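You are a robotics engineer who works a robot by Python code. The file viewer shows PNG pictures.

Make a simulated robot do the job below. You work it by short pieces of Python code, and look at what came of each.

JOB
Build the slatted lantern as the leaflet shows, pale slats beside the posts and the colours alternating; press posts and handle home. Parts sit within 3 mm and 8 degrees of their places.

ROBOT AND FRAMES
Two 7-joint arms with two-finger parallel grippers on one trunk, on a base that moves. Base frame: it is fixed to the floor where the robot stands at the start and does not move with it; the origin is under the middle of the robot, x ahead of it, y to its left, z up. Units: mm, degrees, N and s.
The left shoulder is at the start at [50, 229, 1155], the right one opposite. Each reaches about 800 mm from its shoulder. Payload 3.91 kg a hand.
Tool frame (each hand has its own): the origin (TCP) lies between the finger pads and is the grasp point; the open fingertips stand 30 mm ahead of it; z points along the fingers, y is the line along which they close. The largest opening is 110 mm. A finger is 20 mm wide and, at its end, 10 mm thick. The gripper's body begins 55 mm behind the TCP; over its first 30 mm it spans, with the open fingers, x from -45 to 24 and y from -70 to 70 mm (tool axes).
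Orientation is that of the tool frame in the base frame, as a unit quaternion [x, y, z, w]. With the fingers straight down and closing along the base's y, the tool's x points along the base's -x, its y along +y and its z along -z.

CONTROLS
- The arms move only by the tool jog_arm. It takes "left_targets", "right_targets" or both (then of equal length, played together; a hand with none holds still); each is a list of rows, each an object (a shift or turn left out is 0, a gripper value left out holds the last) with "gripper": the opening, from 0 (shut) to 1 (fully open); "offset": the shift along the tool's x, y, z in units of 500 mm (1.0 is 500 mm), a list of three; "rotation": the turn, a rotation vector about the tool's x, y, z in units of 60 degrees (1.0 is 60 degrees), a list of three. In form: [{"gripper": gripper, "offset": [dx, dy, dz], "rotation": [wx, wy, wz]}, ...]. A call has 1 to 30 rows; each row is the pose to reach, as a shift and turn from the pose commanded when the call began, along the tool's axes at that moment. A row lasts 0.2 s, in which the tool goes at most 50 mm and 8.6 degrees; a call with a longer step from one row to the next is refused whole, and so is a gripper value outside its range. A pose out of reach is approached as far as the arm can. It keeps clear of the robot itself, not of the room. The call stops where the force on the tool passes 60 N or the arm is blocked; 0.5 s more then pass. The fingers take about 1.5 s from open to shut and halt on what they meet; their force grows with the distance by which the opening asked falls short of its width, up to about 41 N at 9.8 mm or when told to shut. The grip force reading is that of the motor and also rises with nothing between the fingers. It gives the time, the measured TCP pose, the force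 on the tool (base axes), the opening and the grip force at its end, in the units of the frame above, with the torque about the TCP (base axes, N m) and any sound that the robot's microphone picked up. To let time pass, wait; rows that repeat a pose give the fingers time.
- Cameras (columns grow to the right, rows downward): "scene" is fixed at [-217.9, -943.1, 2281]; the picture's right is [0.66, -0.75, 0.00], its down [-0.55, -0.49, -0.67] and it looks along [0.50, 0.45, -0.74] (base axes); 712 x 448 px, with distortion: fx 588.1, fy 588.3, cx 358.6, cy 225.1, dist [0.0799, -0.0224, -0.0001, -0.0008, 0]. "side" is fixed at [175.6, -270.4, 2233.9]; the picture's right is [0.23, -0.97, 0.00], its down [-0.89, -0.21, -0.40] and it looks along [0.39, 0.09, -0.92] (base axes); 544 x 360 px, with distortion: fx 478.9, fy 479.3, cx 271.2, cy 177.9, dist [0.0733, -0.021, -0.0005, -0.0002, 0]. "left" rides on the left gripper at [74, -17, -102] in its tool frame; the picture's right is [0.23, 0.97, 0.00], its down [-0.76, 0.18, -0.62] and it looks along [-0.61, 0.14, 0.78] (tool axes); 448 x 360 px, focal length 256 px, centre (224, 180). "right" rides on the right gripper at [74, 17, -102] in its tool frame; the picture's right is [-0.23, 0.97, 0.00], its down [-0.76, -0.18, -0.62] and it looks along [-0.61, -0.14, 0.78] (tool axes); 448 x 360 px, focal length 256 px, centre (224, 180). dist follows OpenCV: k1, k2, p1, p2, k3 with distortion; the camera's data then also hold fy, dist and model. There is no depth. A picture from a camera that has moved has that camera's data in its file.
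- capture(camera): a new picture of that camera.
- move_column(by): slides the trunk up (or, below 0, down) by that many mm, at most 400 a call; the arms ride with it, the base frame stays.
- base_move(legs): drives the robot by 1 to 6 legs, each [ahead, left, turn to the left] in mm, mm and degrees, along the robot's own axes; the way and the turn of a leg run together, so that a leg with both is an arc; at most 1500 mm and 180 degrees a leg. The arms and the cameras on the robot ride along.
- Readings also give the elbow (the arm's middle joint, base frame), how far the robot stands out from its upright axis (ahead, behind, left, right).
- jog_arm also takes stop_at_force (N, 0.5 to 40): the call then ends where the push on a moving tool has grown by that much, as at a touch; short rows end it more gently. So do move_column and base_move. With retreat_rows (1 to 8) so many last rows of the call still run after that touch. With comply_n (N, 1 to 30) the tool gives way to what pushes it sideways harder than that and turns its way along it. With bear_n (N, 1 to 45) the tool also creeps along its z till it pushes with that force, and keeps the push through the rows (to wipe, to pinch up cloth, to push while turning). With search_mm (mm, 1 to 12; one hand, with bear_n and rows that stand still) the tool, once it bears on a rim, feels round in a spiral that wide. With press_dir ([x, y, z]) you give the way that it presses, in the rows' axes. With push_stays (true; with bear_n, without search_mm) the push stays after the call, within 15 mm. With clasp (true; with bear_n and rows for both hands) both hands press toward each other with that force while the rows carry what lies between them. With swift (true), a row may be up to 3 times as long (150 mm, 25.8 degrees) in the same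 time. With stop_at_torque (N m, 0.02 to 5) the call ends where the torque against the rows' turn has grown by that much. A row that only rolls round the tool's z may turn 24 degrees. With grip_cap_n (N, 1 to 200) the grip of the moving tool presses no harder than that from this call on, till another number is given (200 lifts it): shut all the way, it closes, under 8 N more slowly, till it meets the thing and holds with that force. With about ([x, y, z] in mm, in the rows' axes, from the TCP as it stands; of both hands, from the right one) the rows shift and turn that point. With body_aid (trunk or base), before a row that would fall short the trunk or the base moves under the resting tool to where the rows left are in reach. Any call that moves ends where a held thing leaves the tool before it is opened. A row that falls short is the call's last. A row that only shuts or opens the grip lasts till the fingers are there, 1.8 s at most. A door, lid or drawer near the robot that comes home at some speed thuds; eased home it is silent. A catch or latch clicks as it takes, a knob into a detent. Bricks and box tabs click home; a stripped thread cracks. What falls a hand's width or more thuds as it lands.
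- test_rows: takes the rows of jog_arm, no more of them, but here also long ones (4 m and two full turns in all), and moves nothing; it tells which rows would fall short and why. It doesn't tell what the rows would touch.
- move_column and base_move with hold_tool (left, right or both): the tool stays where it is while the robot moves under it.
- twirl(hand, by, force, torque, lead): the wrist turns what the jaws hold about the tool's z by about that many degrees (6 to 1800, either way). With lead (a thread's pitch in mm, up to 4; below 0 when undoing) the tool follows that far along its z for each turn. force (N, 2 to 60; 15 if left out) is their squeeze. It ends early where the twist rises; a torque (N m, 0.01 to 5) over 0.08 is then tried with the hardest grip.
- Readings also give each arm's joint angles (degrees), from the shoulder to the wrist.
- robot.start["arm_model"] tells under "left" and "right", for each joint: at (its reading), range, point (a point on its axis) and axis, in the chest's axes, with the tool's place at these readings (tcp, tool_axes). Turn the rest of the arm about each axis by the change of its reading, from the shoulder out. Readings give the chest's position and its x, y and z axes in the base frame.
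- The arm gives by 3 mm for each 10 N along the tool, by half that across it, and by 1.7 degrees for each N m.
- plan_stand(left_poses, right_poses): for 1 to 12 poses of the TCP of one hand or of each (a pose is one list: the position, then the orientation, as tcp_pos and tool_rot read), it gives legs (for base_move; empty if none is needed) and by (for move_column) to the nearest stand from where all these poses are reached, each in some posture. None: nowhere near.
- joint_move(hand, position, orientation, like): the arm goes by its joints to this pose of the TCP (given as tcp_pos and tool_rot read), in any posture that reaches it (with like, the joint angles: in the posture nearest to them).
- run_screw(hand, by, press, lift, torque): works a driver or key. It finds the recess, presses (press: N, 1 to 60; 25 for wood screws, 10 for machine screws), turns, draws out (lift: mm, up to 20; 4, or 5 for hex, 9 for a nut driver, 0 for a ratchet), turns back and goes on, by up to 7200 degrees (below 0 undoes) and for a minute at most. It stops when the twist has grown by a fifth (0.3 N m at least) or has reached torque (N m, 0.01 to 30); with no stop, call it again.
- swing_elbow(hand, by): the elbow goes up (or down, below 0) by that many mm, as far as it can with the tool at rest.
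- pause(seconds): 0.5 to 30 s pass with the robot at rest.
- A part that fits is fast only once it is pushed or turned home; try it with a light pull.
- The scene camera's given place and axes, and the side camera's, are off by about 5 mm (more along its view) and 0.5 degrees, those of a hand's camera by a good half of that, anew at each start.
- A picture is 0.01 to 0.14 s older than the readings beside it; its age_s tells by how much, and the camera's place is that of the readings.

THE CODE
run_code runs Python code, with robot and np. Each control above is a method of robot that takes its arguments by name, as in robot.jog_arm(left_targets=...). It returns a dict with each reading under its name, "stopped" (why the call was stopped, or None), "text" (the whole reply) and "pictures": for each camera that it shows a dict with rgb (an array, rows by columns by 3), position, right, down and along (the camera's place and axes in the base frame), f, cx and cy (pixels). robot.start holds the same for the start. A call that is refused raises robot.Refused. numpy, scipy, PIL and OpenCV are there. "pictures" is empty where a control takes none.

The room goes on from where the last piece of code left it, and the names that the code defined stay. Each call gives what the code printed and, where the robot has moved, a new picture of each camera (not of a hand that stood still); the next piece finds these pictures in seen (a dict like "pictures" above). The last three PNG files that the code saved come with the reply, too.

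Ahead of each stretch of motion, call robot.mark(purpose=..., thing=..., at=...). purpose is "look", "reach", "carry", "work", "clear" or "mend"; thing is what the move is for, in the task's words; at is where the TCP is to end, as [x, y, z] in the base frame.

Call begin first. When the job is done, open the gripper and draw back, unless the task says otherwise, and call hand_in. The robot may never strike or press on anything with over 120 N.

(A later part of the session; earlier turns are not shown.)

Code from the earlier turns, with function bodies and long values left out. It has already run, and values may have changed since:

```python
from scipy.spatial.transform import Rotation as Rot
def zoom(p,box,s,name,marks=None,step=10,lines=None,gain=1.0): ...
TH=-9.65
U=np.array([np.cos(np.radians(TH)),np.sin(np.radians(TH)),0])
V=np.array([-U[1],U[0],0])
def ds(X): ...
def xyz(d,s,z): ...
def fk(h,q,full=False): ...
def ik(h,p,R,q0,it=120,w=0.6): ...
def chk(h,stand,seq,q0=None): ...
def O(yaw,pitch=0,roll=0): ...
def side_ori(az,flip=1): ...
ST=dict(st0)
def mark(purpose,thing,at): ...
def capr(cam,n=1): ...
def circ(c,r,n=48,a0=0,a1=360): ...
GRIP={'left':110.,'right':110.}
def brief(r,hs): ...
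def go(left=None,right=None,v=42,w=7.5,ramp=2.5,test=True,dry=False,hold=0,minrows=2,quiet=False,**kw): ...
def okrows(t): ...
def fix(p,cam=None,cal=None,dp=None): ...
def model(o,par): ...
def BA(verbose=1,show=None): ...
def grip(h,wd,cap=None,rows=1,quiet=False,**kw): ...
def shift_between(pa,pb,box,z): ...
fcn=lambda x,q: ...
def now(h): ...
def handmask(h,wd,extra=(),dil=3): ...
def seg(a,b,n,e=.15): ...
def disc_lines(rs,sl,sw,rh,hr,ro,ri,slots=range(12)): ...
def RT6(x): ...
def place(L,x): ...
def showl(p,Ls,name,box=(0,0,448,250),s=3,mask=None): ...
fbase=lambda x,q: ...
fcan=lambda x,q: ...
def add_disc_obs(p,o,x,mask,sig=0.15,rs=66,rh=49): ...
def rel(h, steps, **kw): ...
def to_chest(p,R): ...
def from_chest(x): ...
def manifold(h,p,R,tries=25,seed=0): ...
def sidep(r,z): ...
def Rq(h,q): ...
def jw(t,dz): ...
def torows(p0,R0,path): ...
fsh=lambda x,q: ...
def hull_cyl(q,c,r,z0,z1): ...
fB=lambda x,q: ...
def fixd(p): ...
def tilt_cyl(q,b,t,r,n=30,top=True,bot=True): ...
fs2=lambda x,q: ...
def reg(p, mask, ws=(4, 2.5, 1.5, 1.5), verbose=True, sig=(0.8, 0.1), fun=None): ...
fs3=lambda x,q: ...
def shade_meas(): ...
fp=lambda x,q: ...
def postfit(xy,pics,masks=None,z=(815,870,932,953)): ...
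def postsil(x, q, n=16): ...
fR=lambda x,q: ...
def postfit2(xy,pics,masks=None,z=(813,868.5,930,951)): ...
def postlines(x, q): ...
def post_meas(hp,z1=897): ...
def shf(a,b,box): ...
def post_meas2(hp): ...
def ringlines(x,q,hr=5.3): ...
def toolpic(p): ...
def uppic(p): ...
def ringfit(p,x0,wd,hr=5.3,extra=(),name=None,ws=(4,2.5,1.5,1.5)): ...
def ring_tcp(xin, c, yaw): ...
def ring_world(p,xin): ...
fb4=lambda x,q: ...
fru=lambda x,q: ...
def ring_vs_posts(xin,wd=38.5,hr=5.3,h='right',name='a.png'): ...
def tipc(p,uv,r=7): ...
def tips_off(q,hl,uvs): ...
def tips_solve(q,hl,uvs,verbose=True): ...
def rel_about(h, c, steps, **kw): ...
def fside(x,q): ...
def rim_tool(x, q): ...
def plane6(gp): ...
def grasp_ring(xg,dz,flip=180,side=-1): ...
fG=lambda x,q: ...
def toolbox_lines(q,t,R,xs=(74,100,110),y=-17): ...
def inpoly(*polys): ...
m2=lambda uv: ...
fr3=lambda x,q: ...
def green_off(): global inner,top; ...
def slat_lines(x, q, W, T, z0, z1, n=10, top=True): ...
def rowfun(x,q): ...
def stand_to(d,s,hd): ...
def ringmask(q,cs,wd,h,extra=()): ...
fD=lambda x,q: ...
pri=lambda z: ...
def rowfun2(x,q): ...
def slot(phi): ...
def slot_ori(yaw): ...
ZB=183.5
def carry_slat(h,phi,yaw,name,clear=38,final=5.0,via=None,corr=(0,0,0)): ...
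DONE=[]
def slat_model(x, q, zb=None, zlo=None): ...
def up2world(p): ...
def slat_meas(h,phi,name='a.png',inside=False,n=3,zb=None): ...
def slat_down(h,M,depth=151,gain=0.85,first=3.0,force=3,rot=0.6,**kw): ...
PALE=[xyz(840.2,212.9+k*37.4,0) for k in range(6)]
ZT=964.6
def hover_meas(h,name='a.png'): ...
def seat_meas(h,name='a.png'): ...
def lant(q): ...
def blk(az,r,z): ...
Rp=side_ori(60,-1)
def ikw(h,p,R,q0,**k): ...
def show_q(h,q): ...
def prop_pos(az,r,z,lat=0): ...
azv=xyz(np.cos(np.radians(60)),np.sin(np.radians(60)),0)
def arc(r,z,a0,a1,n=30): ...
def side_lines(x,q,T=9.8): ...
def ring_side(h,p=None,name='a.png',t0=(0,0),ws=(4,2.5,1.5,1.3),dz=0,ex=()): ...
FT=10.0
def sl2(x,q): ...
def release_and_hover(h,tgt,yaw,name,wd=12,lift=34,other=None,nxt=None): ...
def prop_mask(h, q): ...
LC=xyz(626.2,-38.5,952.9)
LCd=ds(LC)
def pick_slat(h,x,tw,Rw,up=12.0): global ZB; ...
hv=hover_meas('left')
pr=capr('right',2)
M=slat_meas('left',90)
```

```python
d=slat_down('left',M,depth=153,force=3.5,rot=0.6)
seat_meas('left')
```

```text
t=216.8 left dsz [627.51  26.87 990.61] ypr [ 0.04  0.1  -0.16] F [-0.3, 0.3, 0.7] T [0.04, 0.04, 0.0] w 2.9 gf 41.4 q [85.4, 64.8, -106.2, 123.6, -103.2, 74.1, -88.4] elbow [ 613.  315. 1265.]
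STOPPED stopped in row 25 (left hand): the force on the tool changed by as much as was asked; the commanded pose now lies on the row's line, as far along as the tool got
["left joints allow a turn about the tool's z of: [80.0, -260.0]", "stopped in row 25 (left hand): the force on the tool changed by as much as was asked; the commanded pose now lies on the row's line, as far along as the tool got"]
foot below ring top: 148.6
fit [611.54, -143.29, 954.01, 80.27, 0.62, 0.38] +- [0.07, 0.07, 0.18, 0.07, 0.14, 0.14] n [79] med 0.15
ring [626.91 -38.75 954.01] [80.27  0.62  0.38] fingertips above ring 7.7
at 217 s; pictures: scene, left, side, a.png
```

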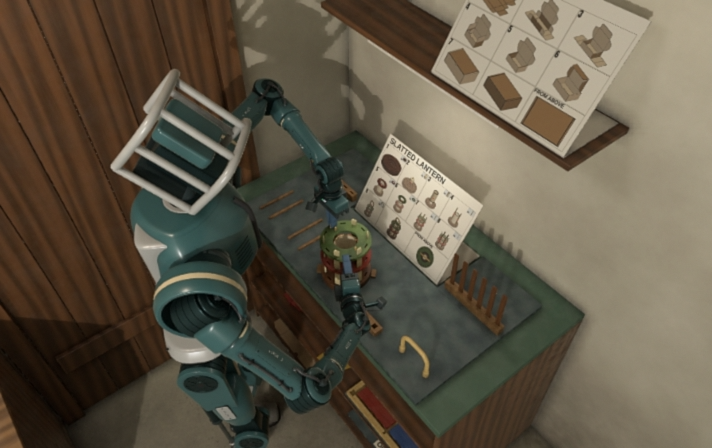

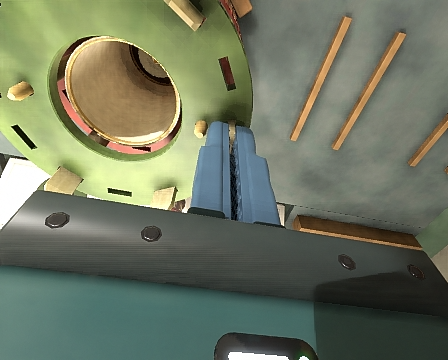

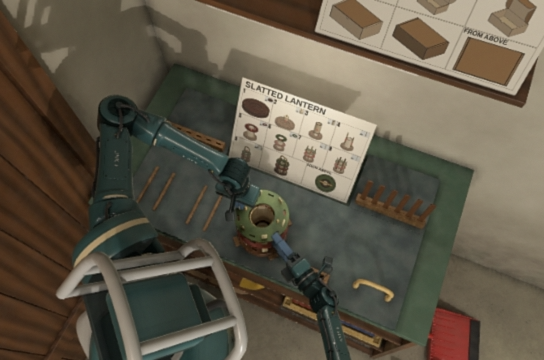

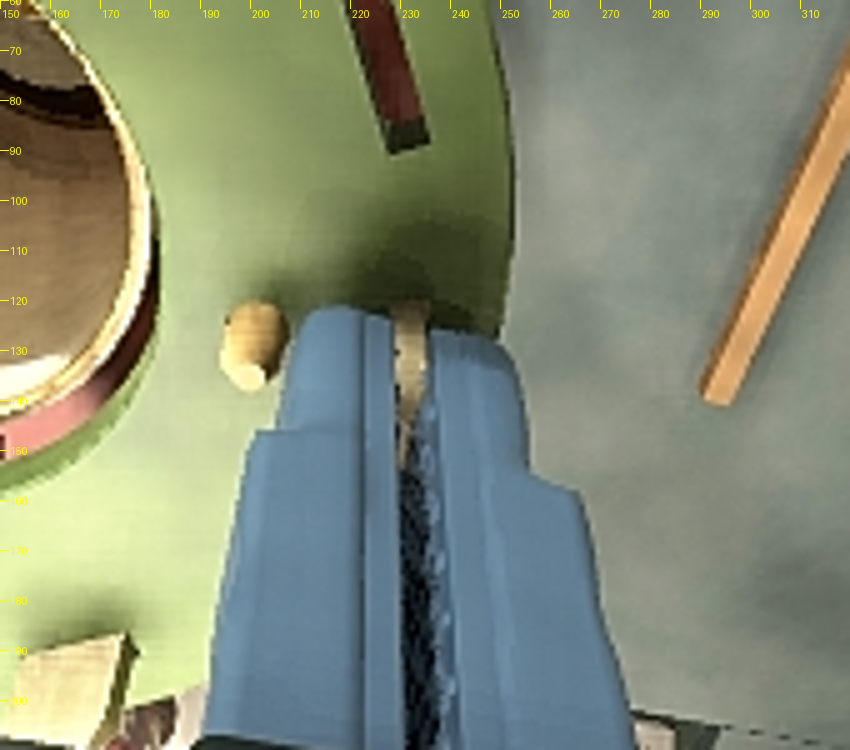

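```python
DONE.append(90)
np.set_printoptions(precision=1,suppress=True,linewidth=170)
STD=(182,-70,30,1280)
def sl_ds(phi,z): return (LCd[0]+66*np.cos(np.radians(phi)),LCd[1]+66*np.sin(np.radians(phi)),z)
seq=[('rack0',(842,-290,1003),O(-90)),('rack5',(842,-477,977),O(-90))]
for ph,yw in((0,-90),(60,-30),(300,-150),(240,-30),(180,-90),(120,-150)):
    seq+=[(f'{ph}hi',sl_ds(ph,1178),O(yw)),(f'{ph}lo',sl_ds(ph,987),O(yw))]
seq+=[('handle',(583,-409,860),O(-90)),('hplace',(626,-38,1020),O(-90))]
q=chk('right',STD,seq,[100,70,-120,78,-83,70,-58])
RpL=side_ori(-60,1); print('cam dir',ds(RpL.apply([1,0,0])))
q=chk('left',STD,[('prop over',(538.8,-0.4,928),RpL),('prop under',(538.8,-0.4,904),RpL),('standoff',(538.8-14,-0.4+24,928),RpL)],[40,20,-86,75,-8,37,-42])
```

```text
right rack0      err 0.0 0.0 margin 36 [ 75.  71. -86.  74. -92.  79. -57.] elbow [ 584. -433. 1251.]
right rack5      err 0.0 0.0 margin 40 [ 61.  79. -77.  52. -85.  75. -88.] elbow [ 552. -468. 1245.]
right 0hi        err 0.0 0.0 margin 25 [ 113.   49. -104.  101.  -75.   90.   -9.] elbow [ 626. -332. 1361.]
right 0lo        err 0.0 0.0 margin 36 [ 80.  49. -95. 101. -99.  79.  -7.] elbow [ 636. -327. 1239.]
right 60hi       err 0.0 0.0 margin 27 [ 112.   39. -104.  100.  -73.   88.  -61.] elbow [ 634. -281. 1373.]
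right 60lo       err 0.0 0.0 margin 36 [ 81.  39. -97.  99. -99.  79. -59.] elbow [ 646. -275. 1240.]
right 300hi      err 0.0 0.0 margin 22 [ 115.   60. -103.  115.  -75.   93.   53.] elbow [ 605. -391. 1348.]
right 300lo      err 0.0 0.0 margin 30 [  76.   61.  -93.  114. -103.   79.   55.] elbow [ 612. -386. 1237.]
right 240hi      err 0.0 0.0 margin 17 [ 117.   61. -102.  127.  -72.   92.  -55.] elbow [ 601. -396. 1352.]
right 240lo      err 0.0 0.0 margin 18 [  74.   61.  -94.  126. -107.   80.  -53.] elbow [ 609. -391. 1233.]
right 180hi      err 0.0 0.0 margin 18 [ 117.   48. -101.  126.  -70.   87.   15.] elbow [ 621. -333. 1376.]
right 180lo      err 0.0 0.0 margin 19 [  78.   48.  -99.  125. -106.   80.   19.] elbow [ 636. -324. 1233.]
right 120hi      err 0.0 0.0 margin 29 [ 114.   38. -102.  112.  -71.   86.   71.] elbow [ 631. -279. 1382.]
right 120lo      err 0.0 0.0 margin 33 [  81.   38.  -99.  111. -102.   79.   74.] elbow [ 646. -271. 1238.]
right handle     err 0.0 0.0 margin 32 [  11.  100.  -75.  112. -111.   28.  -34.] elbow [ 492. -512. 1318.]
right hplace     err 0.0 0.0 margin 28 [ 85.  51. -97. 116. -98.  81.   6.] elbow [ 636. -335. 1259.]
cam dir [0.9 0.5 0. ]
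left prop over  err 0.0 0.0 margin 44 [ 31.  21. -77.  83. -24.  31. -34.] elbow [ 201.  311. 1028.]
left prop under err 0.0 0.0 margin 41 [ 26.  18. -72.  77. -31.  36. -32.] elbow [ 193.  289. 1013.]
left standoff   err 0.0 0.0 margin 46 [ 25.  23. -68.  85. -36.  35. -26.] elbow [ 171.  311. 1019.]
at 217 s; pictures: none, as the robot has not moved
```

```python
def at_stand(h,q,std):
    d,s,hd,zc=std; Rc=Rot.from_euler('z',TH+hd,degrees=True); c=xyz(d,s,zc); T,RR,P,A=fk(h,q,True); R=Rc*Rot.from_matrix(RR); t=Rc.apply(T)+c
    e=(Rot.from_euler('z',TH,degrees=True).inv()*R*Rot.from_quat([0,1,0,0]).inv()).as_euler('ZYX',degrees=True)
    print(h,np.round(q),'tcp',ds(t).round(0),'ypr',e.round(0),'tip',ds(t+R.apply([0,0,30])).round(0),'cam',ds(t+R.apply([90,17 if h=='right' else -17,-102])).round(0),'wrist',ds(Rc.apply(P[5])+c).round(0),'elb',ds(Rc.apply(P[3])+c).round(0))
CUR=(183.8,-22.5,-30.65,1280)
qL=np.array(ST['left_joint angles']); qR=np.array(ST['right_joint angles'])
qLp=np.array([80,52,-85,120,-68,82,-80.]); qRp=np.array([82,60,-86,98,-82,84,-55.])
for std in (CUR,(183,-46,0,1280),STD):
    at_stand('left',qLp,std); at_stand('right',qRp,std)
print()
qR1,*_=ikw('right',now('right')[0]-azv*32,Rp,qR,w=0)
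for t in np.linspace(0,1,7): at_stand('right',qR1*(1-t)+qRp*t,CUR)
Rs=[Rq('right',qR1*(1-t)+qRp*t) for t in np.linspace(0,1,21)]
print(sum(np.degrees((b*a.inv()).magnitude()) for a,b in zip(Rs,Rs[1:])))
```

```text
left [ 80.  52. -85. 120. -68.  82. -80.] tcp [ 520.  -70. 1082.] ypr [ 3. 30. -3.] tip [ 505.  -72. 1056.] cam [ 493.  -82. 1216.] wrist [ 613.  -55. 1246.] elb [ 637.  245. 1246.]
right [ 82.  60. -86.  98. -82.  84. -55.] tcp [ 432. -494. 1058.] ypr [-119.   12.   -4.] tip [ 433. -488. 1029.] cam [ 486. -448. 1175.] wrist [ 425. -536. 1244.] elb [ 125. -554. 1257.]
left [ 80.  52. -85. 120. -68.  82. -80.] tcp [ 496.   85. 1082.] ypr [33. 30. -3.] tip [ 484.   75. 1056.] cam [ 480.   60. 1216.] wrist [ 569.  145. 1246.] elb [ 437.  415. 1246.]
right [ 82.  60. -86.  98. -82.  84. -55.] tcp [ 637. -325. 1058.] ypr [-88.  12.  -4.] tip [ 635. -319. 1029.] cam [ 660. -258. 1175.] wrist [ 652. -365. 1244.] elb [ 404. -533. 1257.]
left [ 80.  52. -85. 120. -68.  82. -80.] tcp [ 388.  200. 1082.] ypr [63. 30. -3.] tip [ 382.  186. 1056.] cam [ 386.  170. 1216.] wrist [ 421.  288. 1246.] elb [ 171.  456. 1246.]
right [ 82.  60. -86.  98. -82.  84. -55.] tcp [ 715.  -85. 1058.] ypr [-58.  12.  -4.] tip [ 710.  -81. 1029.] cam [ 701.  -15. 1175.] wrist [ 748. -111. 1244.] elb [ 617. -382. 1257.]

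right [ 40.  25. -85.  78.  -7.  38. -42.] tcp [ 548. -155.  926.] ypr [150.  -0. -90.] tip [ 563. -129.  926.] cam [ 575. -288.  909.] wrist [ 453. -319.  926.] elb [ 213. -440. 1061.]
right [ 47.  31. -86.  82. -20.  46. -44.] tcp [ 534. -193.  954.] ypr [161.  18. -85.] tip [ 545. -166.  951.] cam [ 583. -320.  975.] wrist [ 467. -370.  971.] elb [ 212. -472. 1094.]
right [ 54.  37. -86.  85. -32.  53. -46.] tcp [ 516. -237.  973.] ypr [176.  32. -72.] tip [ 522. -209.  965.] cam [ 577. -344. 1033.] wrist [ 473. -416. 1022.] elb [ 205. -500. 1129.]
right [ 61.  43. -86.  88. -45.  61. -48.] tcp [ 496. -290.  987.] ypr [-163.   39.  -53.] tip [ 499. -264.  973.] cam [ 562. -365. 1081.] wrist [ 473. -456. 1076.] elb [ 193. -521. 1165.]
right [ 68.  48. -86.  91. -57.  69. -51.] tcp [ 476. -352. 1002.] ypr [-141.   36.  -32.] tip [ 478. -330.  982.] cam [ 539. -388. 1118.] wrist [ 464. -489. 1133.] elb [ 175. -538. 1199.]
right [ 75.  54. -86.  95. -70.  76. -53.] tcp [ 456. -421. 1025.] ypr [-126.   26.  -15.] tip [ 457. -407.  999.] cam [ 514. -415. 1149.] wrist [ 448. -516. 1189.] elb [ 152. -549. 1230.]
right [ 82.  60. -86.  98. -82.  84. -55.] tcp [ 432. -494. 1058.] ypr [-119.   12.   -4.] tip [ 433. -488. 1029.] cam [ 486. -448. 1175.] wrist [ 425. -536. 1244.] elb [ 125. -554. 1257.]
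116.70264223975583
at 217 s; pictures: none, as the robot has not moved
```

```python
d_,s_,hd_,zc_=STD; Rc=Rot.from_euler('z',TH+hd_,degrees=True); c_=xyz(d_,s_,zc_)
qRp,*_=ik('right',Rc.inv().apply(xyz(830,-312,1062)-c_),(Rc.inv()*O(-90)).as_matrix(),[78,71,-86,76,-90,82,-57],w=0)
for t in np.linspace(0,1,6): at_stand('right',qR1*(1-t)+qRp*t,CUR)
for std in ((183,-46,0,1280),(182,-62,20,1280),STD): at_stand('right',qRp,std)
pr_,Rr_=now('right'); pl_,Rl_=now('left')
wr=[(pr_-azv*34,None,None,10)]
for t in (.25,.5,.75,1):
    q=qR1*(1-t)+qRp*t; wr.append((from_chest(fk('right',q)[0]),Rq('right',q),20 if t>.3 else None,50))
wl=[(pl_+[0,0,48],None,7,14),(from_chest(fk('left',qLp)[0]),Rq('left',qLp),51.3)]
GRIP['left']=7
t=go(left=wl,right=wr,dry=True,v=42,w=7.5)
GRIP['left']=0
```

```text
right [ 40.  25. -85.  78.  -7.  38. -42.] tcp [ 548. -155.  926.] ypr [150.  -0. -90.] tip [ 563. -129.  926.] cam [ 575. -288.  909.] wrist [ 453. -319.  926.] elb [ 213. -440. 1061.]
right [ 49.  36. -85.  78. -24.  48. -45.] tcp [ 531. -253.  931.] ypr [161.  21. -77.] tip [ 543. -226.  924.] cam [ 575. -377.  970.] wrist [ 457. -423.  971.] elb [ 197. -488. 1107.]
right [ 57.  46. -85.  79. -41.  58. -48.] tcp [ 502. -363.  939.] ypr [-179.   33.  -54.] tip [ 511. -339.  924.] cam [ 555. -455. 1026.] wrist [ 444. -518. 1033.] elb [ 170. -523. 1156.]
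right [ 65.  56. -85.  79. -58.  67. -51.] tcp [ 457. -484.  961.] ypr [-159.   30.  -29.] tip [ 464. -466.  938.] cam [ 515. -530. 1076.] wrist [ 412. -599. 1106.] elb [ 133. -545. 1202.]
right [ 73.  66. -85.  79. -75.  77. -54.] tcp [ 388. -604. 1003.] ypr [-149.   16.  -11.] tip [ 392. -595.  974.] cam [ 457. -605. 1121.] wrist [ 361. -662. 1182.] elb [  87. -552. 1241.]
right [ 82.  77. -85.  79. -91.  87. -58.] tcp [ 290. -706. 1062.] ypr [-151.   -0.    0.] tip [ 290. -706. 1032.] cam [ 377. -677. 1164.] wrist [ 291. -706. 1252.] elb [  36. -546. 1269.]
right [ 82.  77. -85.  79. -91.  87. -58.] tcp [ 623. -580. 1062.] ypr [-120.   -0.    0.] tip [ 623. -580. 1032.] cam [ 683. -510. 1164.] wrist [ 623. -580. 1252.] elb [ 323. -572. 1269.]
right [ 82.  77. -85.  79. -91.  87. -58.] tcp [ 778. -413. 1062.] ypr [-100.   -0.    0.] tip [ 778. -413. 1032.] cam [ 811. -327. 1164.] wrist [ 778. -413. 1252.] elb [ 494. -508. 1269.]
right [ 82.  77. -85.  79. -91.  87. -58.] tcp [ 830. -312. 1062.] ypr [-90.  -0.   0.] tip [ 830. -312. 1032.] cam [ 847. -222. 1164.] wrist [ 830. -312. 1252.] elb [ 566. -456. 1269.]
21 rows; every row is in reach
at 217 s; pictures: scene, side
```

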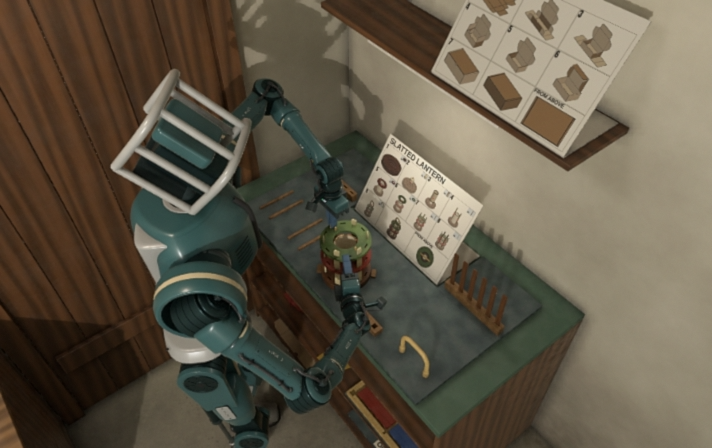

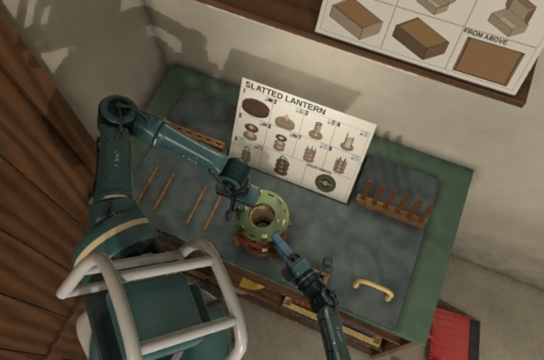

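```python
mark('clear','pale slat',wl[-1][0])
grip('left',7,quiet=True)
wr2=[wr[0]]+[(w[0]+[0,0,dz],)+tuple(w[1:]) for w,dz in zip(wr[1:],(18,28,18,0))]
r=go(left=wl,right=wr2,v=42,w=7.5)
```

```text
t=222.8 left dsz [ 525.1  -62.9 1083.6] ypr [ 2.6 29.6 -2.9] F [0.2, 0.2, 0.4] T [-0.02, 0.01, 0.0] w 50.8 gf 0.1 q [87.3, 51.5, -94.4, 119.8, -65.6, 77.1, -81.9] elbow [ 648.  249. 1274.]
t=222.8 right dsz [ 296.8 -699.4 1065.7] ypr [-150.9    0.2    0.1] F [0.3, -0.1, -0.3] T [0.0, 0.0, 0.03] w 19.8 gf 0.1 q [92.7, 76.5, -99.1, 78.7, -88.0, 83.7, -57.8] elbow [  43. -539. 1286.]
["left joints allow a turn about the tool's z of: [90.0, -280.0]", "right joints allow a turn about the tool's z of: [230.0, -110.0]"]
at 223 s; pictures: scene, right, left, side
```

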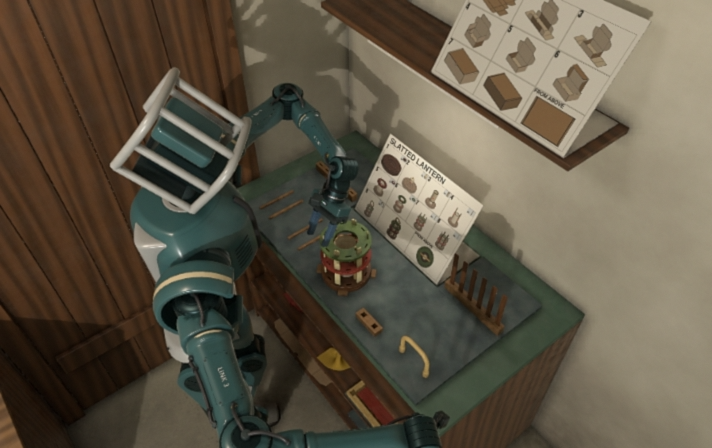

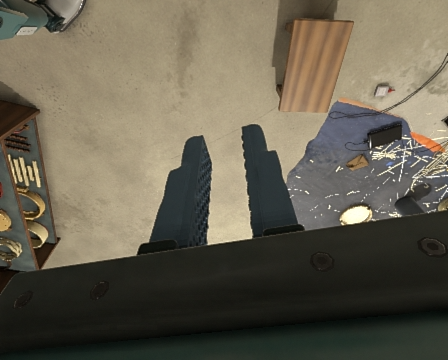

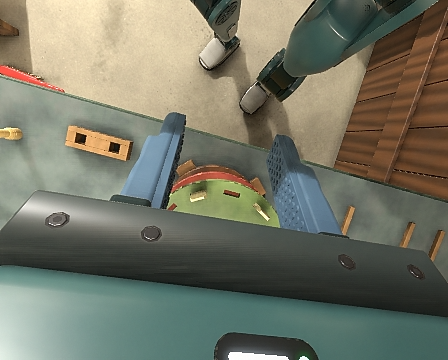

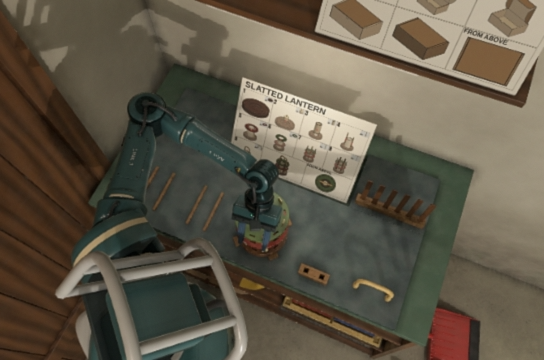

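```python
DARK=[xyz(841.9,-289.6-37.4*k,0) for k in range(6)]
mark('reach','dark slat',DARK[0]+[0,0,ZT+12])
r=stand_to(182,-70,30)
```

```text
stand [210.6 -54.3   0. ] 30.25 None [518.0, 295.0, 520.0, 586.0]
t=226.0 left dsz [ 418.1  214.  1083.6] ypr [63.6 29.6 -2.9] F [0.0, 0.8, -0.1] T [-0.02, 0.0, 0.0] w 50.8 gf 0.1 q [87.3, 51.5, -94.4, 119.8, -65.7, 77.1, -81.9] elbow [ 205.  473. 1272.]
t=226.0 right dsz [ 863.  -296.1 1066.4] ypr [-90.    0.1   0.1] F [0.4, 0.5, 0.2] T [-0.02, 0.02, 0.02] w 19.8 gf 0.1 q [92.7, 76.4, -99.1, 78.5, -88.0, 83.8, -57.9] elbow [ 599. -439. 1286.]
at 226 s; pictures: scene, right, left, side
```

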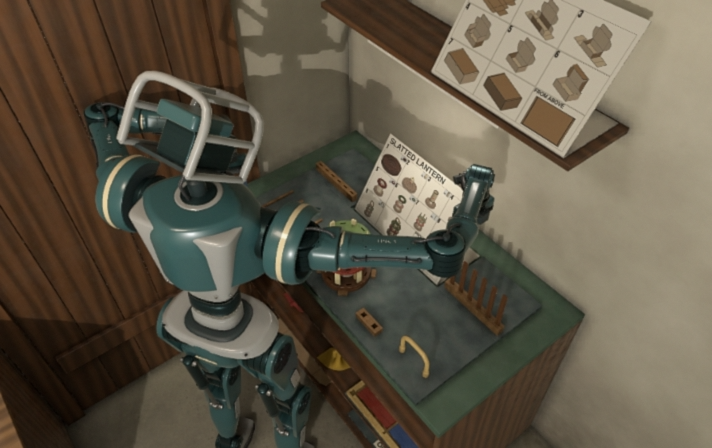

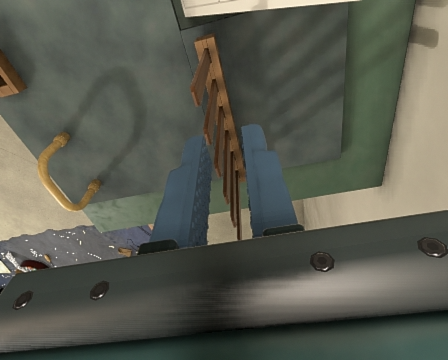

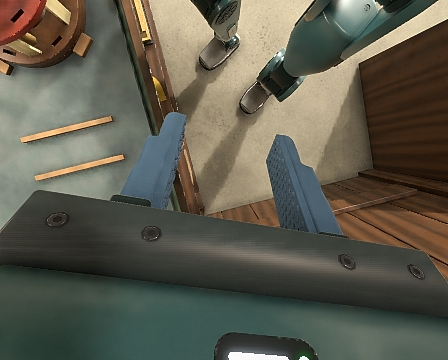

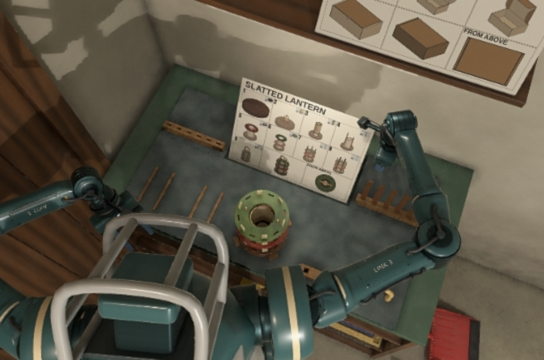

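```python
STD=(210.6,-54.3,30.25,1280)
q=chk('right',STD,seq[4:],[100,50,-100,110,-83,80,-58])
q=chk('left',STD,[('prop over',(538.8,-0.4,928),RpL),('prop under',(538.8,-0.4,904),RpL),('standoff',(538.8-14,-0.4+24,928),RpL)],[40,20,-86,75,-8,37,-42])
pH1=capr('right',4); pl=capr('left',3)
L=[]
for k in range(6):
    for sg in(-1,1): L.append(seg(DARK[k]+sg*8*V+[0,0,815],DARK[k]+sg*8*V+[0,0,ZT],6,0))
im1=showl(fix(pH1),L,None,box=(0,0,330,260),s=4); im1.save('a.png')
showl(fix(pl),[circ([*LC[:2],z],r_,72) for z,r_ in ((952.8,77.5),(890.8,77.5),(816.6,80))],'b.png',box=(0,0,200,130),s=5)
```

```text
right 60hi       err 0.0 0.0 margin 27 [ 114.   42. -103.  108.  -72.   88.  -56.] elbow [ 660. -282. 1374.]
right 60lo       err 0.0 0.0 margin 36 [  81.   43.  -98.  107. -101.   79.  -53.] elbow [ 673. -275. 1238.]
right 300hi      err 0.0 0.0 margin 21 [ 116.   65. -102.  122.  -75.   94.   57.] elbow [ 624. -393. 1342.]
right 300lo      err 0.0 0.0 margin 23 [  73.   65.  -91.  121. -105.   80.   58.] elbow [ 630. -389. 1236.]
right 240hi      err 0.0 0.0 margin 10 [ 118.   65. -100.  134.  -71.   93.  -51.] elbow [ 622. -394. 1348.]
right 240lo      err 0.0 0.0 margin 11 [  71.   65.  -93.  133. -110.   81.  -49.] elbow [ 629. -389. 1230.]
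right 180hi      err 0.0 0.0 margin 12 [ 118.   50. -100.  132.  -69.   87.   20.] elbow [ 647. -326. 1377.]
right 180lo      err 0.0 0.0 margin 13 [  77.   50.  -99.  131. -109.   81.   24.] elbow [ 662. -317. 1229.]
right 120hi      err 0.0 0.0 margin 25 [ 116.   41. -101.  119.  -70.   86.   76.] elbow [ 658. -275. 1384.]
right 120lo      err 0.0 0.0 margin 26 [  81.   41. -100.  118. -104.   80.   80.] elbow [ 674. -265. 1236.]
right handle     err 0.0 0.0 margin 29 [  13.  103.  -83.  115. -118.   23.  -28.] elbow [ 516. -496. 1330.]
right hplace     err 0.0 0.0 margin 21 [  84.   54.  -97.  123. -100.   82.   10.] elbow [ 660. -333. 1257.]
left prop over  err 0.0 0.0 margin 46 [ 28.  23. -78.  88. -24.  27. -35.] elbow [ 210.  328. 1023.]
left prop under err 0.0 0.0 margin 43 [ 23.  20. -73.  83. -32.  32. -33.] elbow [ 199.  305. 1008.]
left standoff   err 0.0 0.0 margin 48 [ 22.  25. -69.  91. -38.  32. -26.] elbow [ 177.  326. 1015.]
at 226 s; pictures: a.png, b.png
```

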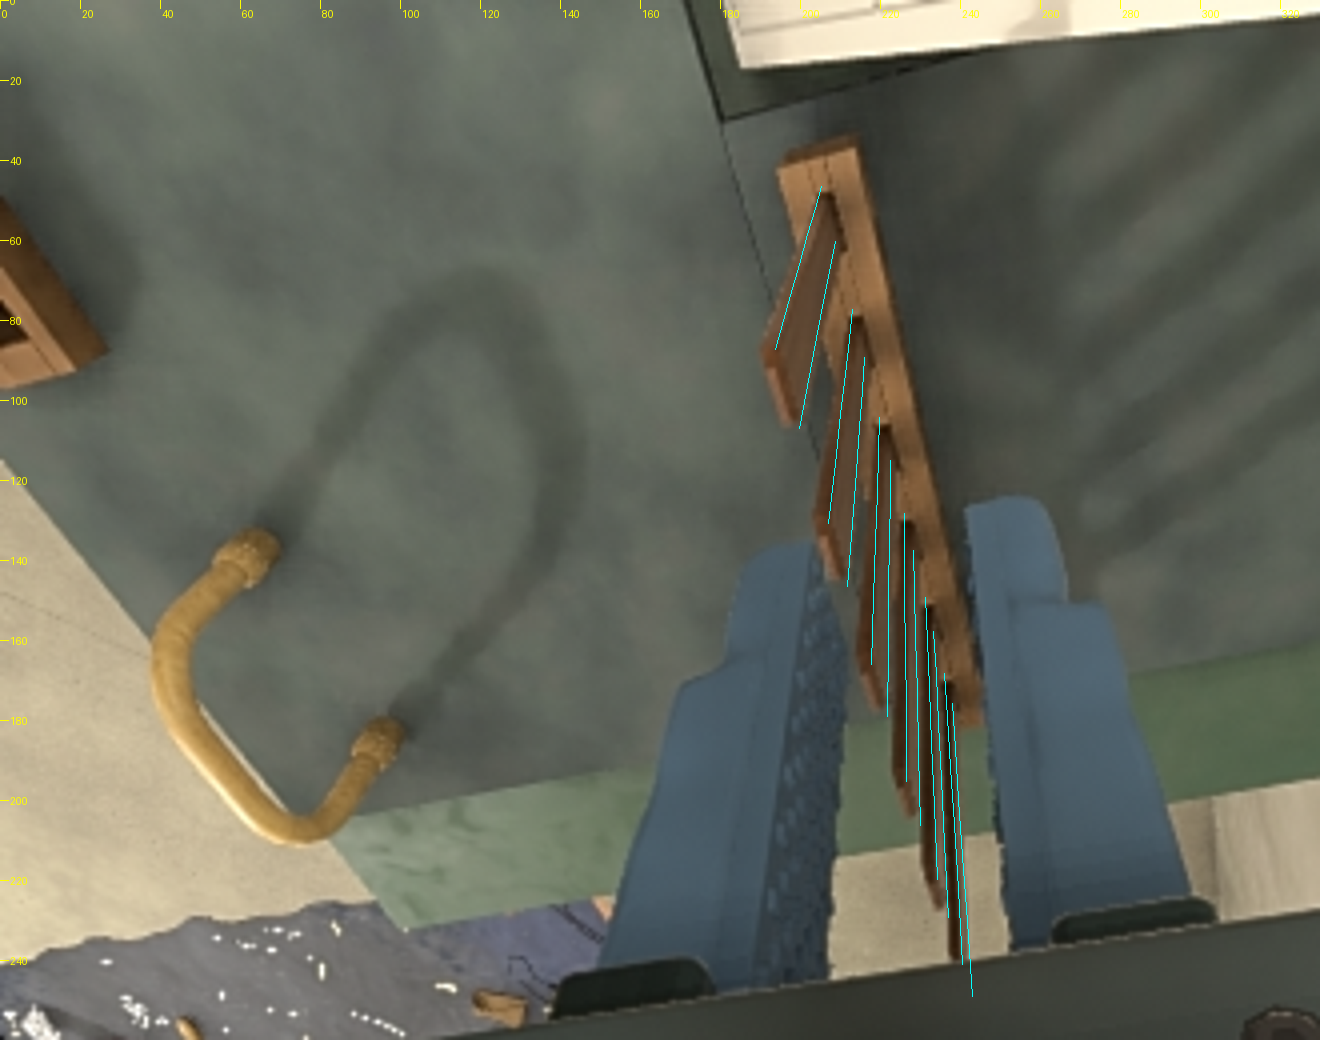

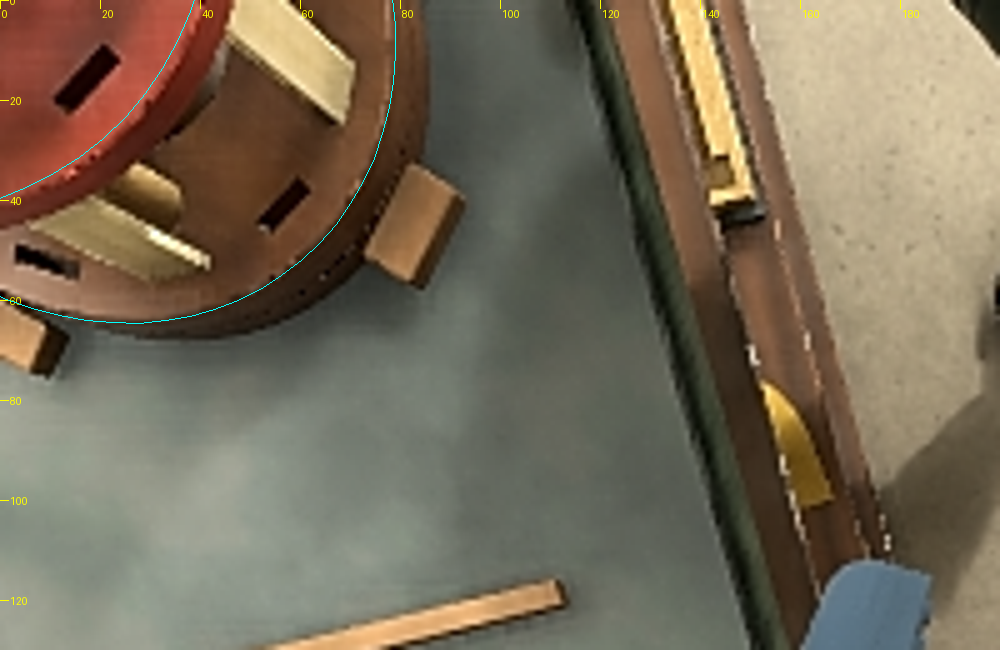

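```python
azL=xyz(np.cos(np.radians(-60)),np.sin(np.radians(-60)),0); xL=xyz(np.cos(np.radians(30)),np.sin(np.radians(30)),0)
cor=xyz(LCd[0]+67*np.cos(np.radians(165)),LCd[1]+67*np.sin(np.radians(165)),0)
PL=cor-10*xL-30*azL; print(ds(PL))
pS=PL-30*azL+[0,0,928]
qL=np.array(ST['left_joint angles'])
qS,e,a,mg,el=ikw('left',pS,RpL,[36,28,-86,92,-14,30,-45],w=0); print(qS,e,a)
for t in np.linspace(0,1,7): at_stand('left',qL*(1-t)+qS*t,STD)
wl=[]
for t in (.25,.5,.75):
    q=qL*(1-t)+qS*t; wl.append((from_chest(fk('left',q)[0])-azL*22*np.sin(np.pi*t**1.8),Rq('left',q),51.3,40)); print(ds(wl[-1][0]))
wl.append((pS,RpL,51.3))
wr=[(DARK[0]-1.5*U+[0,0,1028],O(-90),20,14),(DARK[0]-1.5*U+[0,0,1003],O(-90),20)]
t=go(left=wl,right=wr,dry=True)
```

```text
[537.8  -0.2   0. ]
[ 31.4  28.3 -83.9  90.4 -11.5  28.6 -45.6] 8.163514517232825e-14 3.318758521100427e-14
left [ 87.  52. -94. 120. -66.  77. -82.] tcp [ 416.  215. 1077.] ypr [64. 30. -3.] tip [ 411.  201. 1051.] cam [ 414.  185. 1211.] wrist [ 449.  303. 1242.] elb [ 202.  472. 1269.]
left [ 78.  48. -93. 115. -57.  69. -76.] tcp [ 428.  165. 1060.] ypr [79. 46.  3.] tip [ 423.  144. 1040.] cam [ 453.  171. 1195.] wrist [ 465.  298. 1192.] elb [ 219.  465. 1233.]
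left [ 69.  44. -91. 110. -48.  61. -70.] tcp [ 446.  123. 1048.] ypr [109.  58.  25.] tip [ 442.   97. 1033.] cam [ 493.  165. 1169.] wrist [ 474.  287. 1138.] elb [ 229.  453. 1193.]
left [ 59.  40. -89. 105. -39.  53. -64.] tcp [ 468.   88. 1032.] ypr [153.  57.  61.] tip [ 467.   59. 1024.] cam [ 530.  166. 1127.] wrist [ 474.  271. 1083.] elb [ 232.  436. 1153.]
left [ 50.  36. -87. 100. -30.  45. -58.] tcp [ 491.   62. 1009.] ypr [-178.   43.   82.] tip [ 495.   33. 1006.] cam [ 555.  169. 1067.] wrist [ 466.  250. 1027.] elb [ 229.  414. 1112.]
left [ 41.  32. -86.  95. -21.  37. -52.] tcp [511.  43. 973.] ypr [-161.   22.   90.] tip [520.  15. 973.] cam [563. 168. 992.] wrist [450. 223. 973.] elb [ 219.  387. 1074.]
left [ 31.  28. -84.  90. -11.  29. -46.] tcp [520.  26. 923.] ypr [-150.   -0.   90.] tip [535.   0. 923.] cam [546. 160. 906.] wrist [424. 191. 923.] elb [ 202.  356. 1040.]
[ 437.   147.5 1059.3]
[ 462.4  102.8 1037.7]
[494.5  69.9 998. ]
21 rows; every row is in reach
at 226 s; pictures: scene, side
```

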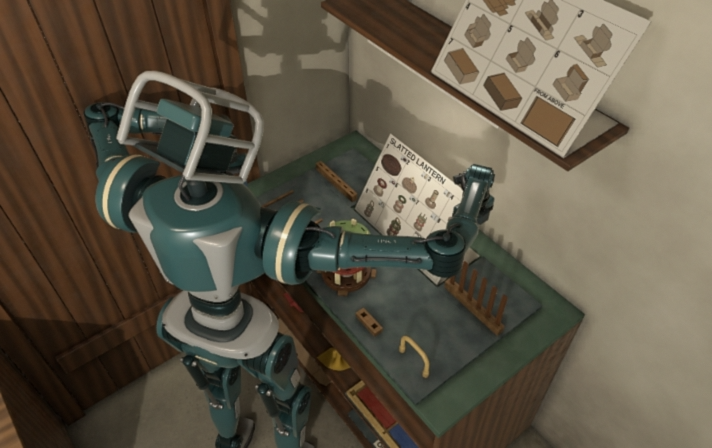

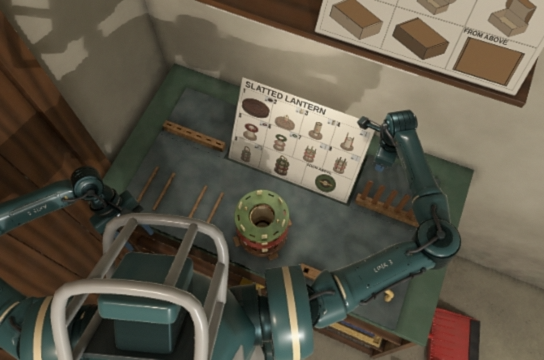

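```python
r=go(left=wl,right=wr)
np.set_printoptions(precision=2,suppress=True,linewidth=170)
pl=capr('left',3)
hv=hover_meas('right'); print(hv[:2])
q=fix(pl)
tw,Rw=up2world(pl); print('left tcp',ds(tw))
fl=[tw+Rw.apply(np.array([[a,sg*(51/2+b),-30] for a,b in((-10,0),(10,0),(10,FT),(-10,FT),(-10,0))])) for sg in(-1,1)]
showl(q,side_lines([LC[0],LC[1],952.8,0,890.8,0],q)+fl,'b.png',box=(60,0,400,240),s=4)
```

```text
t=231.2 left dsz [522.1  24.7 928. ] ypr [-149.9    0.    90. ] F [0.7, 0.2, -0.5] T [0.02, 0.01, -0.02] w 50.8 gf 0.0 q [34.0, 28.2, -87.4, 90.1, -5.2, 28.3, -50.3] elbow [ 213.  359. 1052.]
t=231.2 right dsz [ 839.8 -290.8 1002.9] ypr [-90.    0.2   0.1] F [0.2, 0.7, 0.1] T [-0.01, 0.02, -0.03] w 19.8 gf 0.0 q [85.5, 77.5, -101.4, 83.3, -89.0, 74.0, -54.1] elbow [ 595. -439. 1274.]
["left joints allow a turn about the tool's z of: [160.0, -270.0]", "right joints allow a turn about the tool's z of: [220.0, -110.0]"]
fit [0.49, -1.07, 2.72] +- [0.16, 0.09, 0.24] n [39] med 0.21
(array([ 0.49, -1.07,  2.72]), 39)
left tcp [521.89  25.13 928.46]
at 231 s; pictures: scene, right, left, side, a.png, b.png
```

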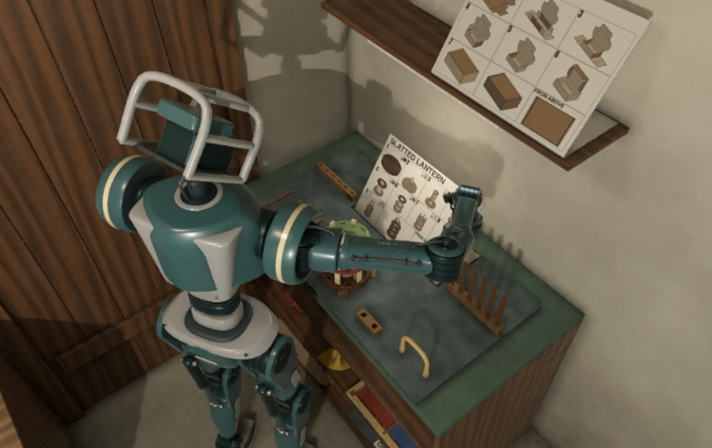

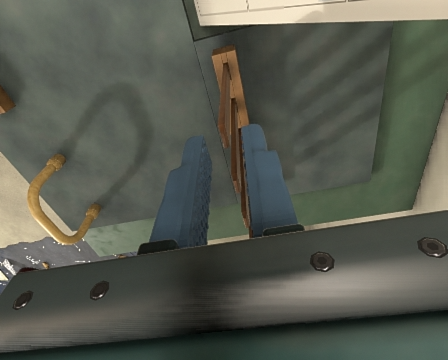

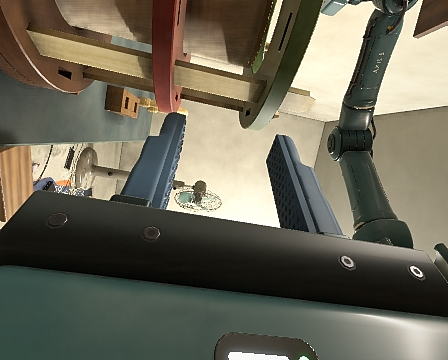

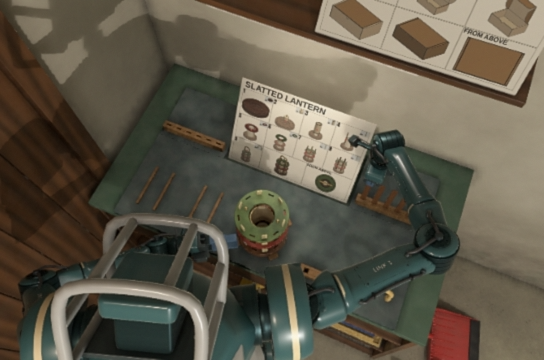

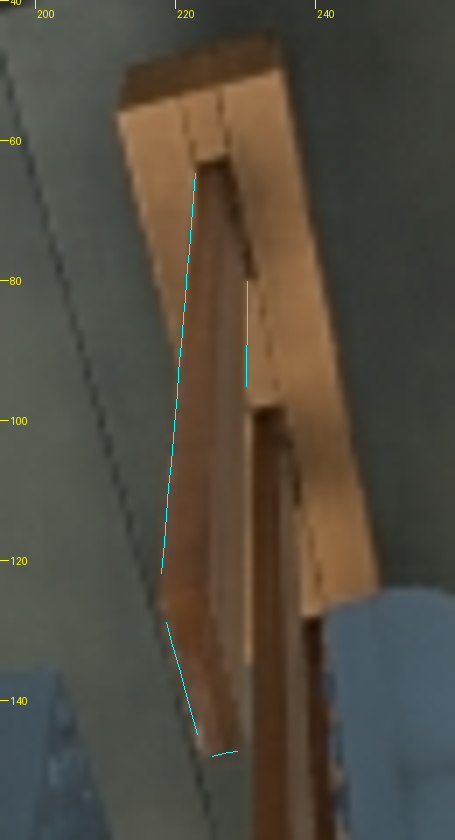

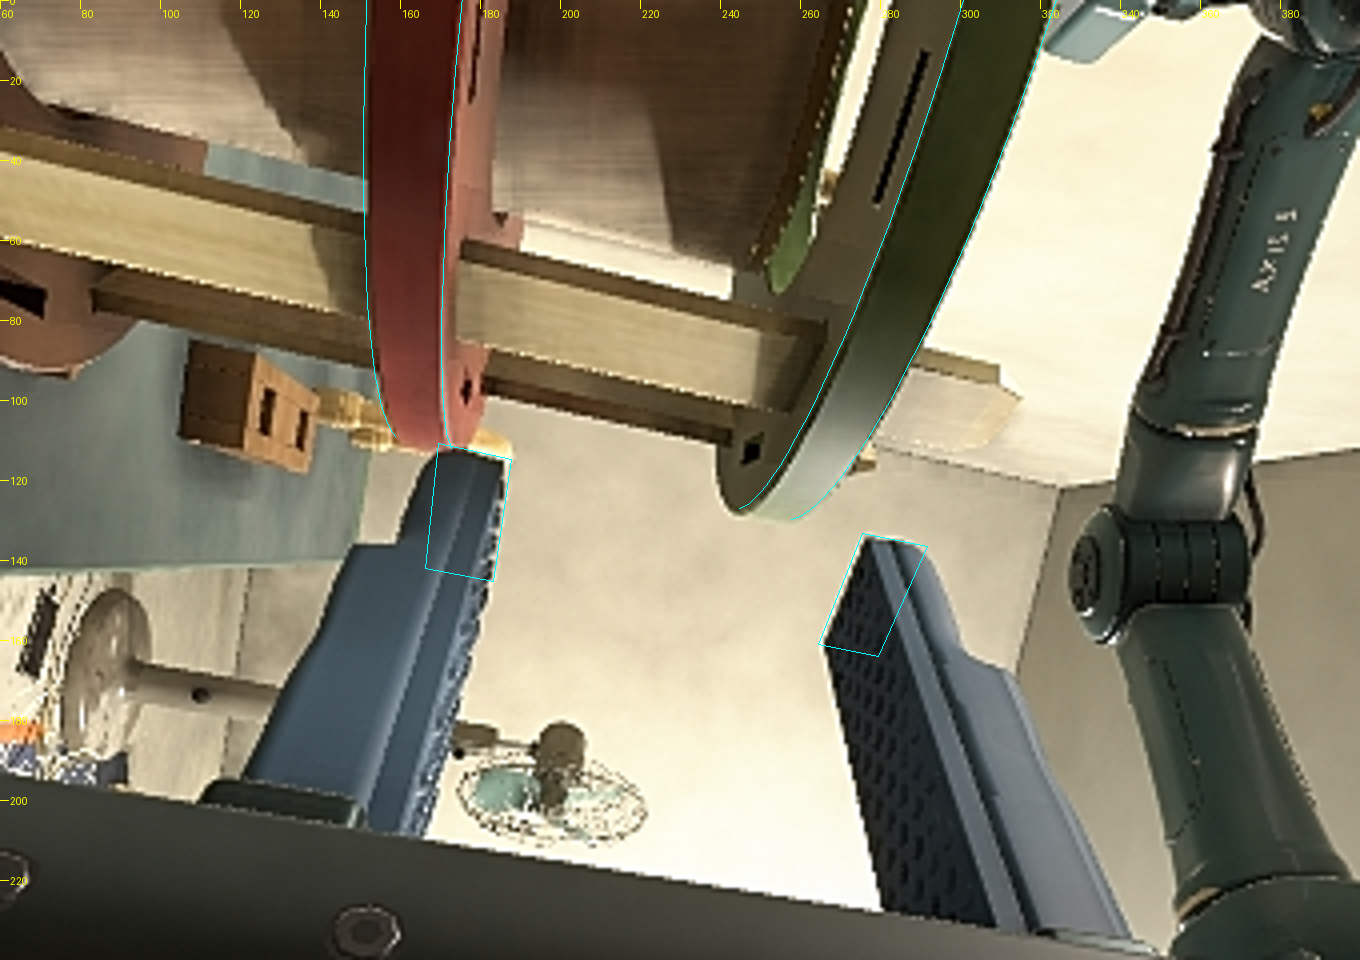

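```python
def pick_slat(h,x,tw,Rw,up=12.5,other=None):
    d=Rw.apply([x[0],x[1]+0.5*x[2],0]); p,R=now(h)
    a={h:[(p+[d[0],d[1],-8],None,20),(np.r_[p[:2]+d[:2],ZT+up],None,14)]}
    if other is not None: a['left' if h=='right' else 'right']=other
    go(**a,v=16,ramp=1.5,quiet=True)
    r=grip(h,0,200); assert 1.5<ST[h+'_gripper_width']<5
    global ZB; ZB=now(h)[0][2]-792.4; ZB=0.65*ZB+0.35*(172.2+up); print('ZB',ZB)
pl_,Rl_=now('left')
pick_slat('right',hv[0],hv[2],hv[3],other=[(np.r_[PL[:2],pl_[2]],None)])
brief(ST|{'text':'','stopped':None},['left'])
r=carry_slat('right',0,-90,'dark slat',final=5.5)
M=slat_meas('right',0)
pl=capr('left',2); zoom(pl,(60,0,400,240),4,'b.png',step=20)
```

```text
t=233.0 right dsz [ 840.08 -290.31  976.22] ypr [-90.01   0.19   0.14] F [0.6, 0.4, -0.1] T [-0.05, -0.1, 0.01] w 2.5 gf 41.5 q [82.2, 76.3, -102.3, 81.7, -88.9, 69.9, -54.4] elbow [ 597. -436. 1270.]
["right joints allow a turn about the tool's z of: [220.0, -110.0]"]
ZB 184.1271686896574
t=233.0 left dsz [537.46   1.8  927.71] ypr [-150.     -0.01   90.  ] F [0.0, 0.1, -0.8] T [0.01, 0.01, -0.01] w 50.8 gf 0.1 q [34.2, 23.7, -87.4, 87.7, -5.6, 26.3, -49.9] elbow [ 229.  341. 1042.]
['']
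t=236.2 right dsz [ 692.02  -38.88 1142.75] ypr [-90.1   -0.46  -0.21] F [0.1, 0.2, -0.1] T [0.0, 0.01, -0.01] w 2.4 gf 41.2 q [100.0, 53.9, -93.6, 111.1, -82.7, 92.5, -2.5] elbow [ 660. -336. 1317.]
["right joints allow a turn about the tool's z of: [170.0, -170.0]"]
fit [610.83, -143.36, 952.14, 80.04, -0.02, 0.01] +- [0.1, 0.06, 0.3, 0.09, 0.21, 0.22] n [120] med 0.1
fit [1.3, 0.53, 0.32, 0.17, 3.93] +- [0.17, 0.11, 0.99, 0.26, 0.1] n [44] med 0.08
phi 0 foot-slot rad 0.03 tan -1.26 up 6.6 | top-slot rad 0.18 tan 1.02 | yaw err 0.19 | ring [626.22 -38.94 952.14] [80.04 -0.02  0.01]
at 236 s; pictures: scene, right, left, side, a.png, b.png
```

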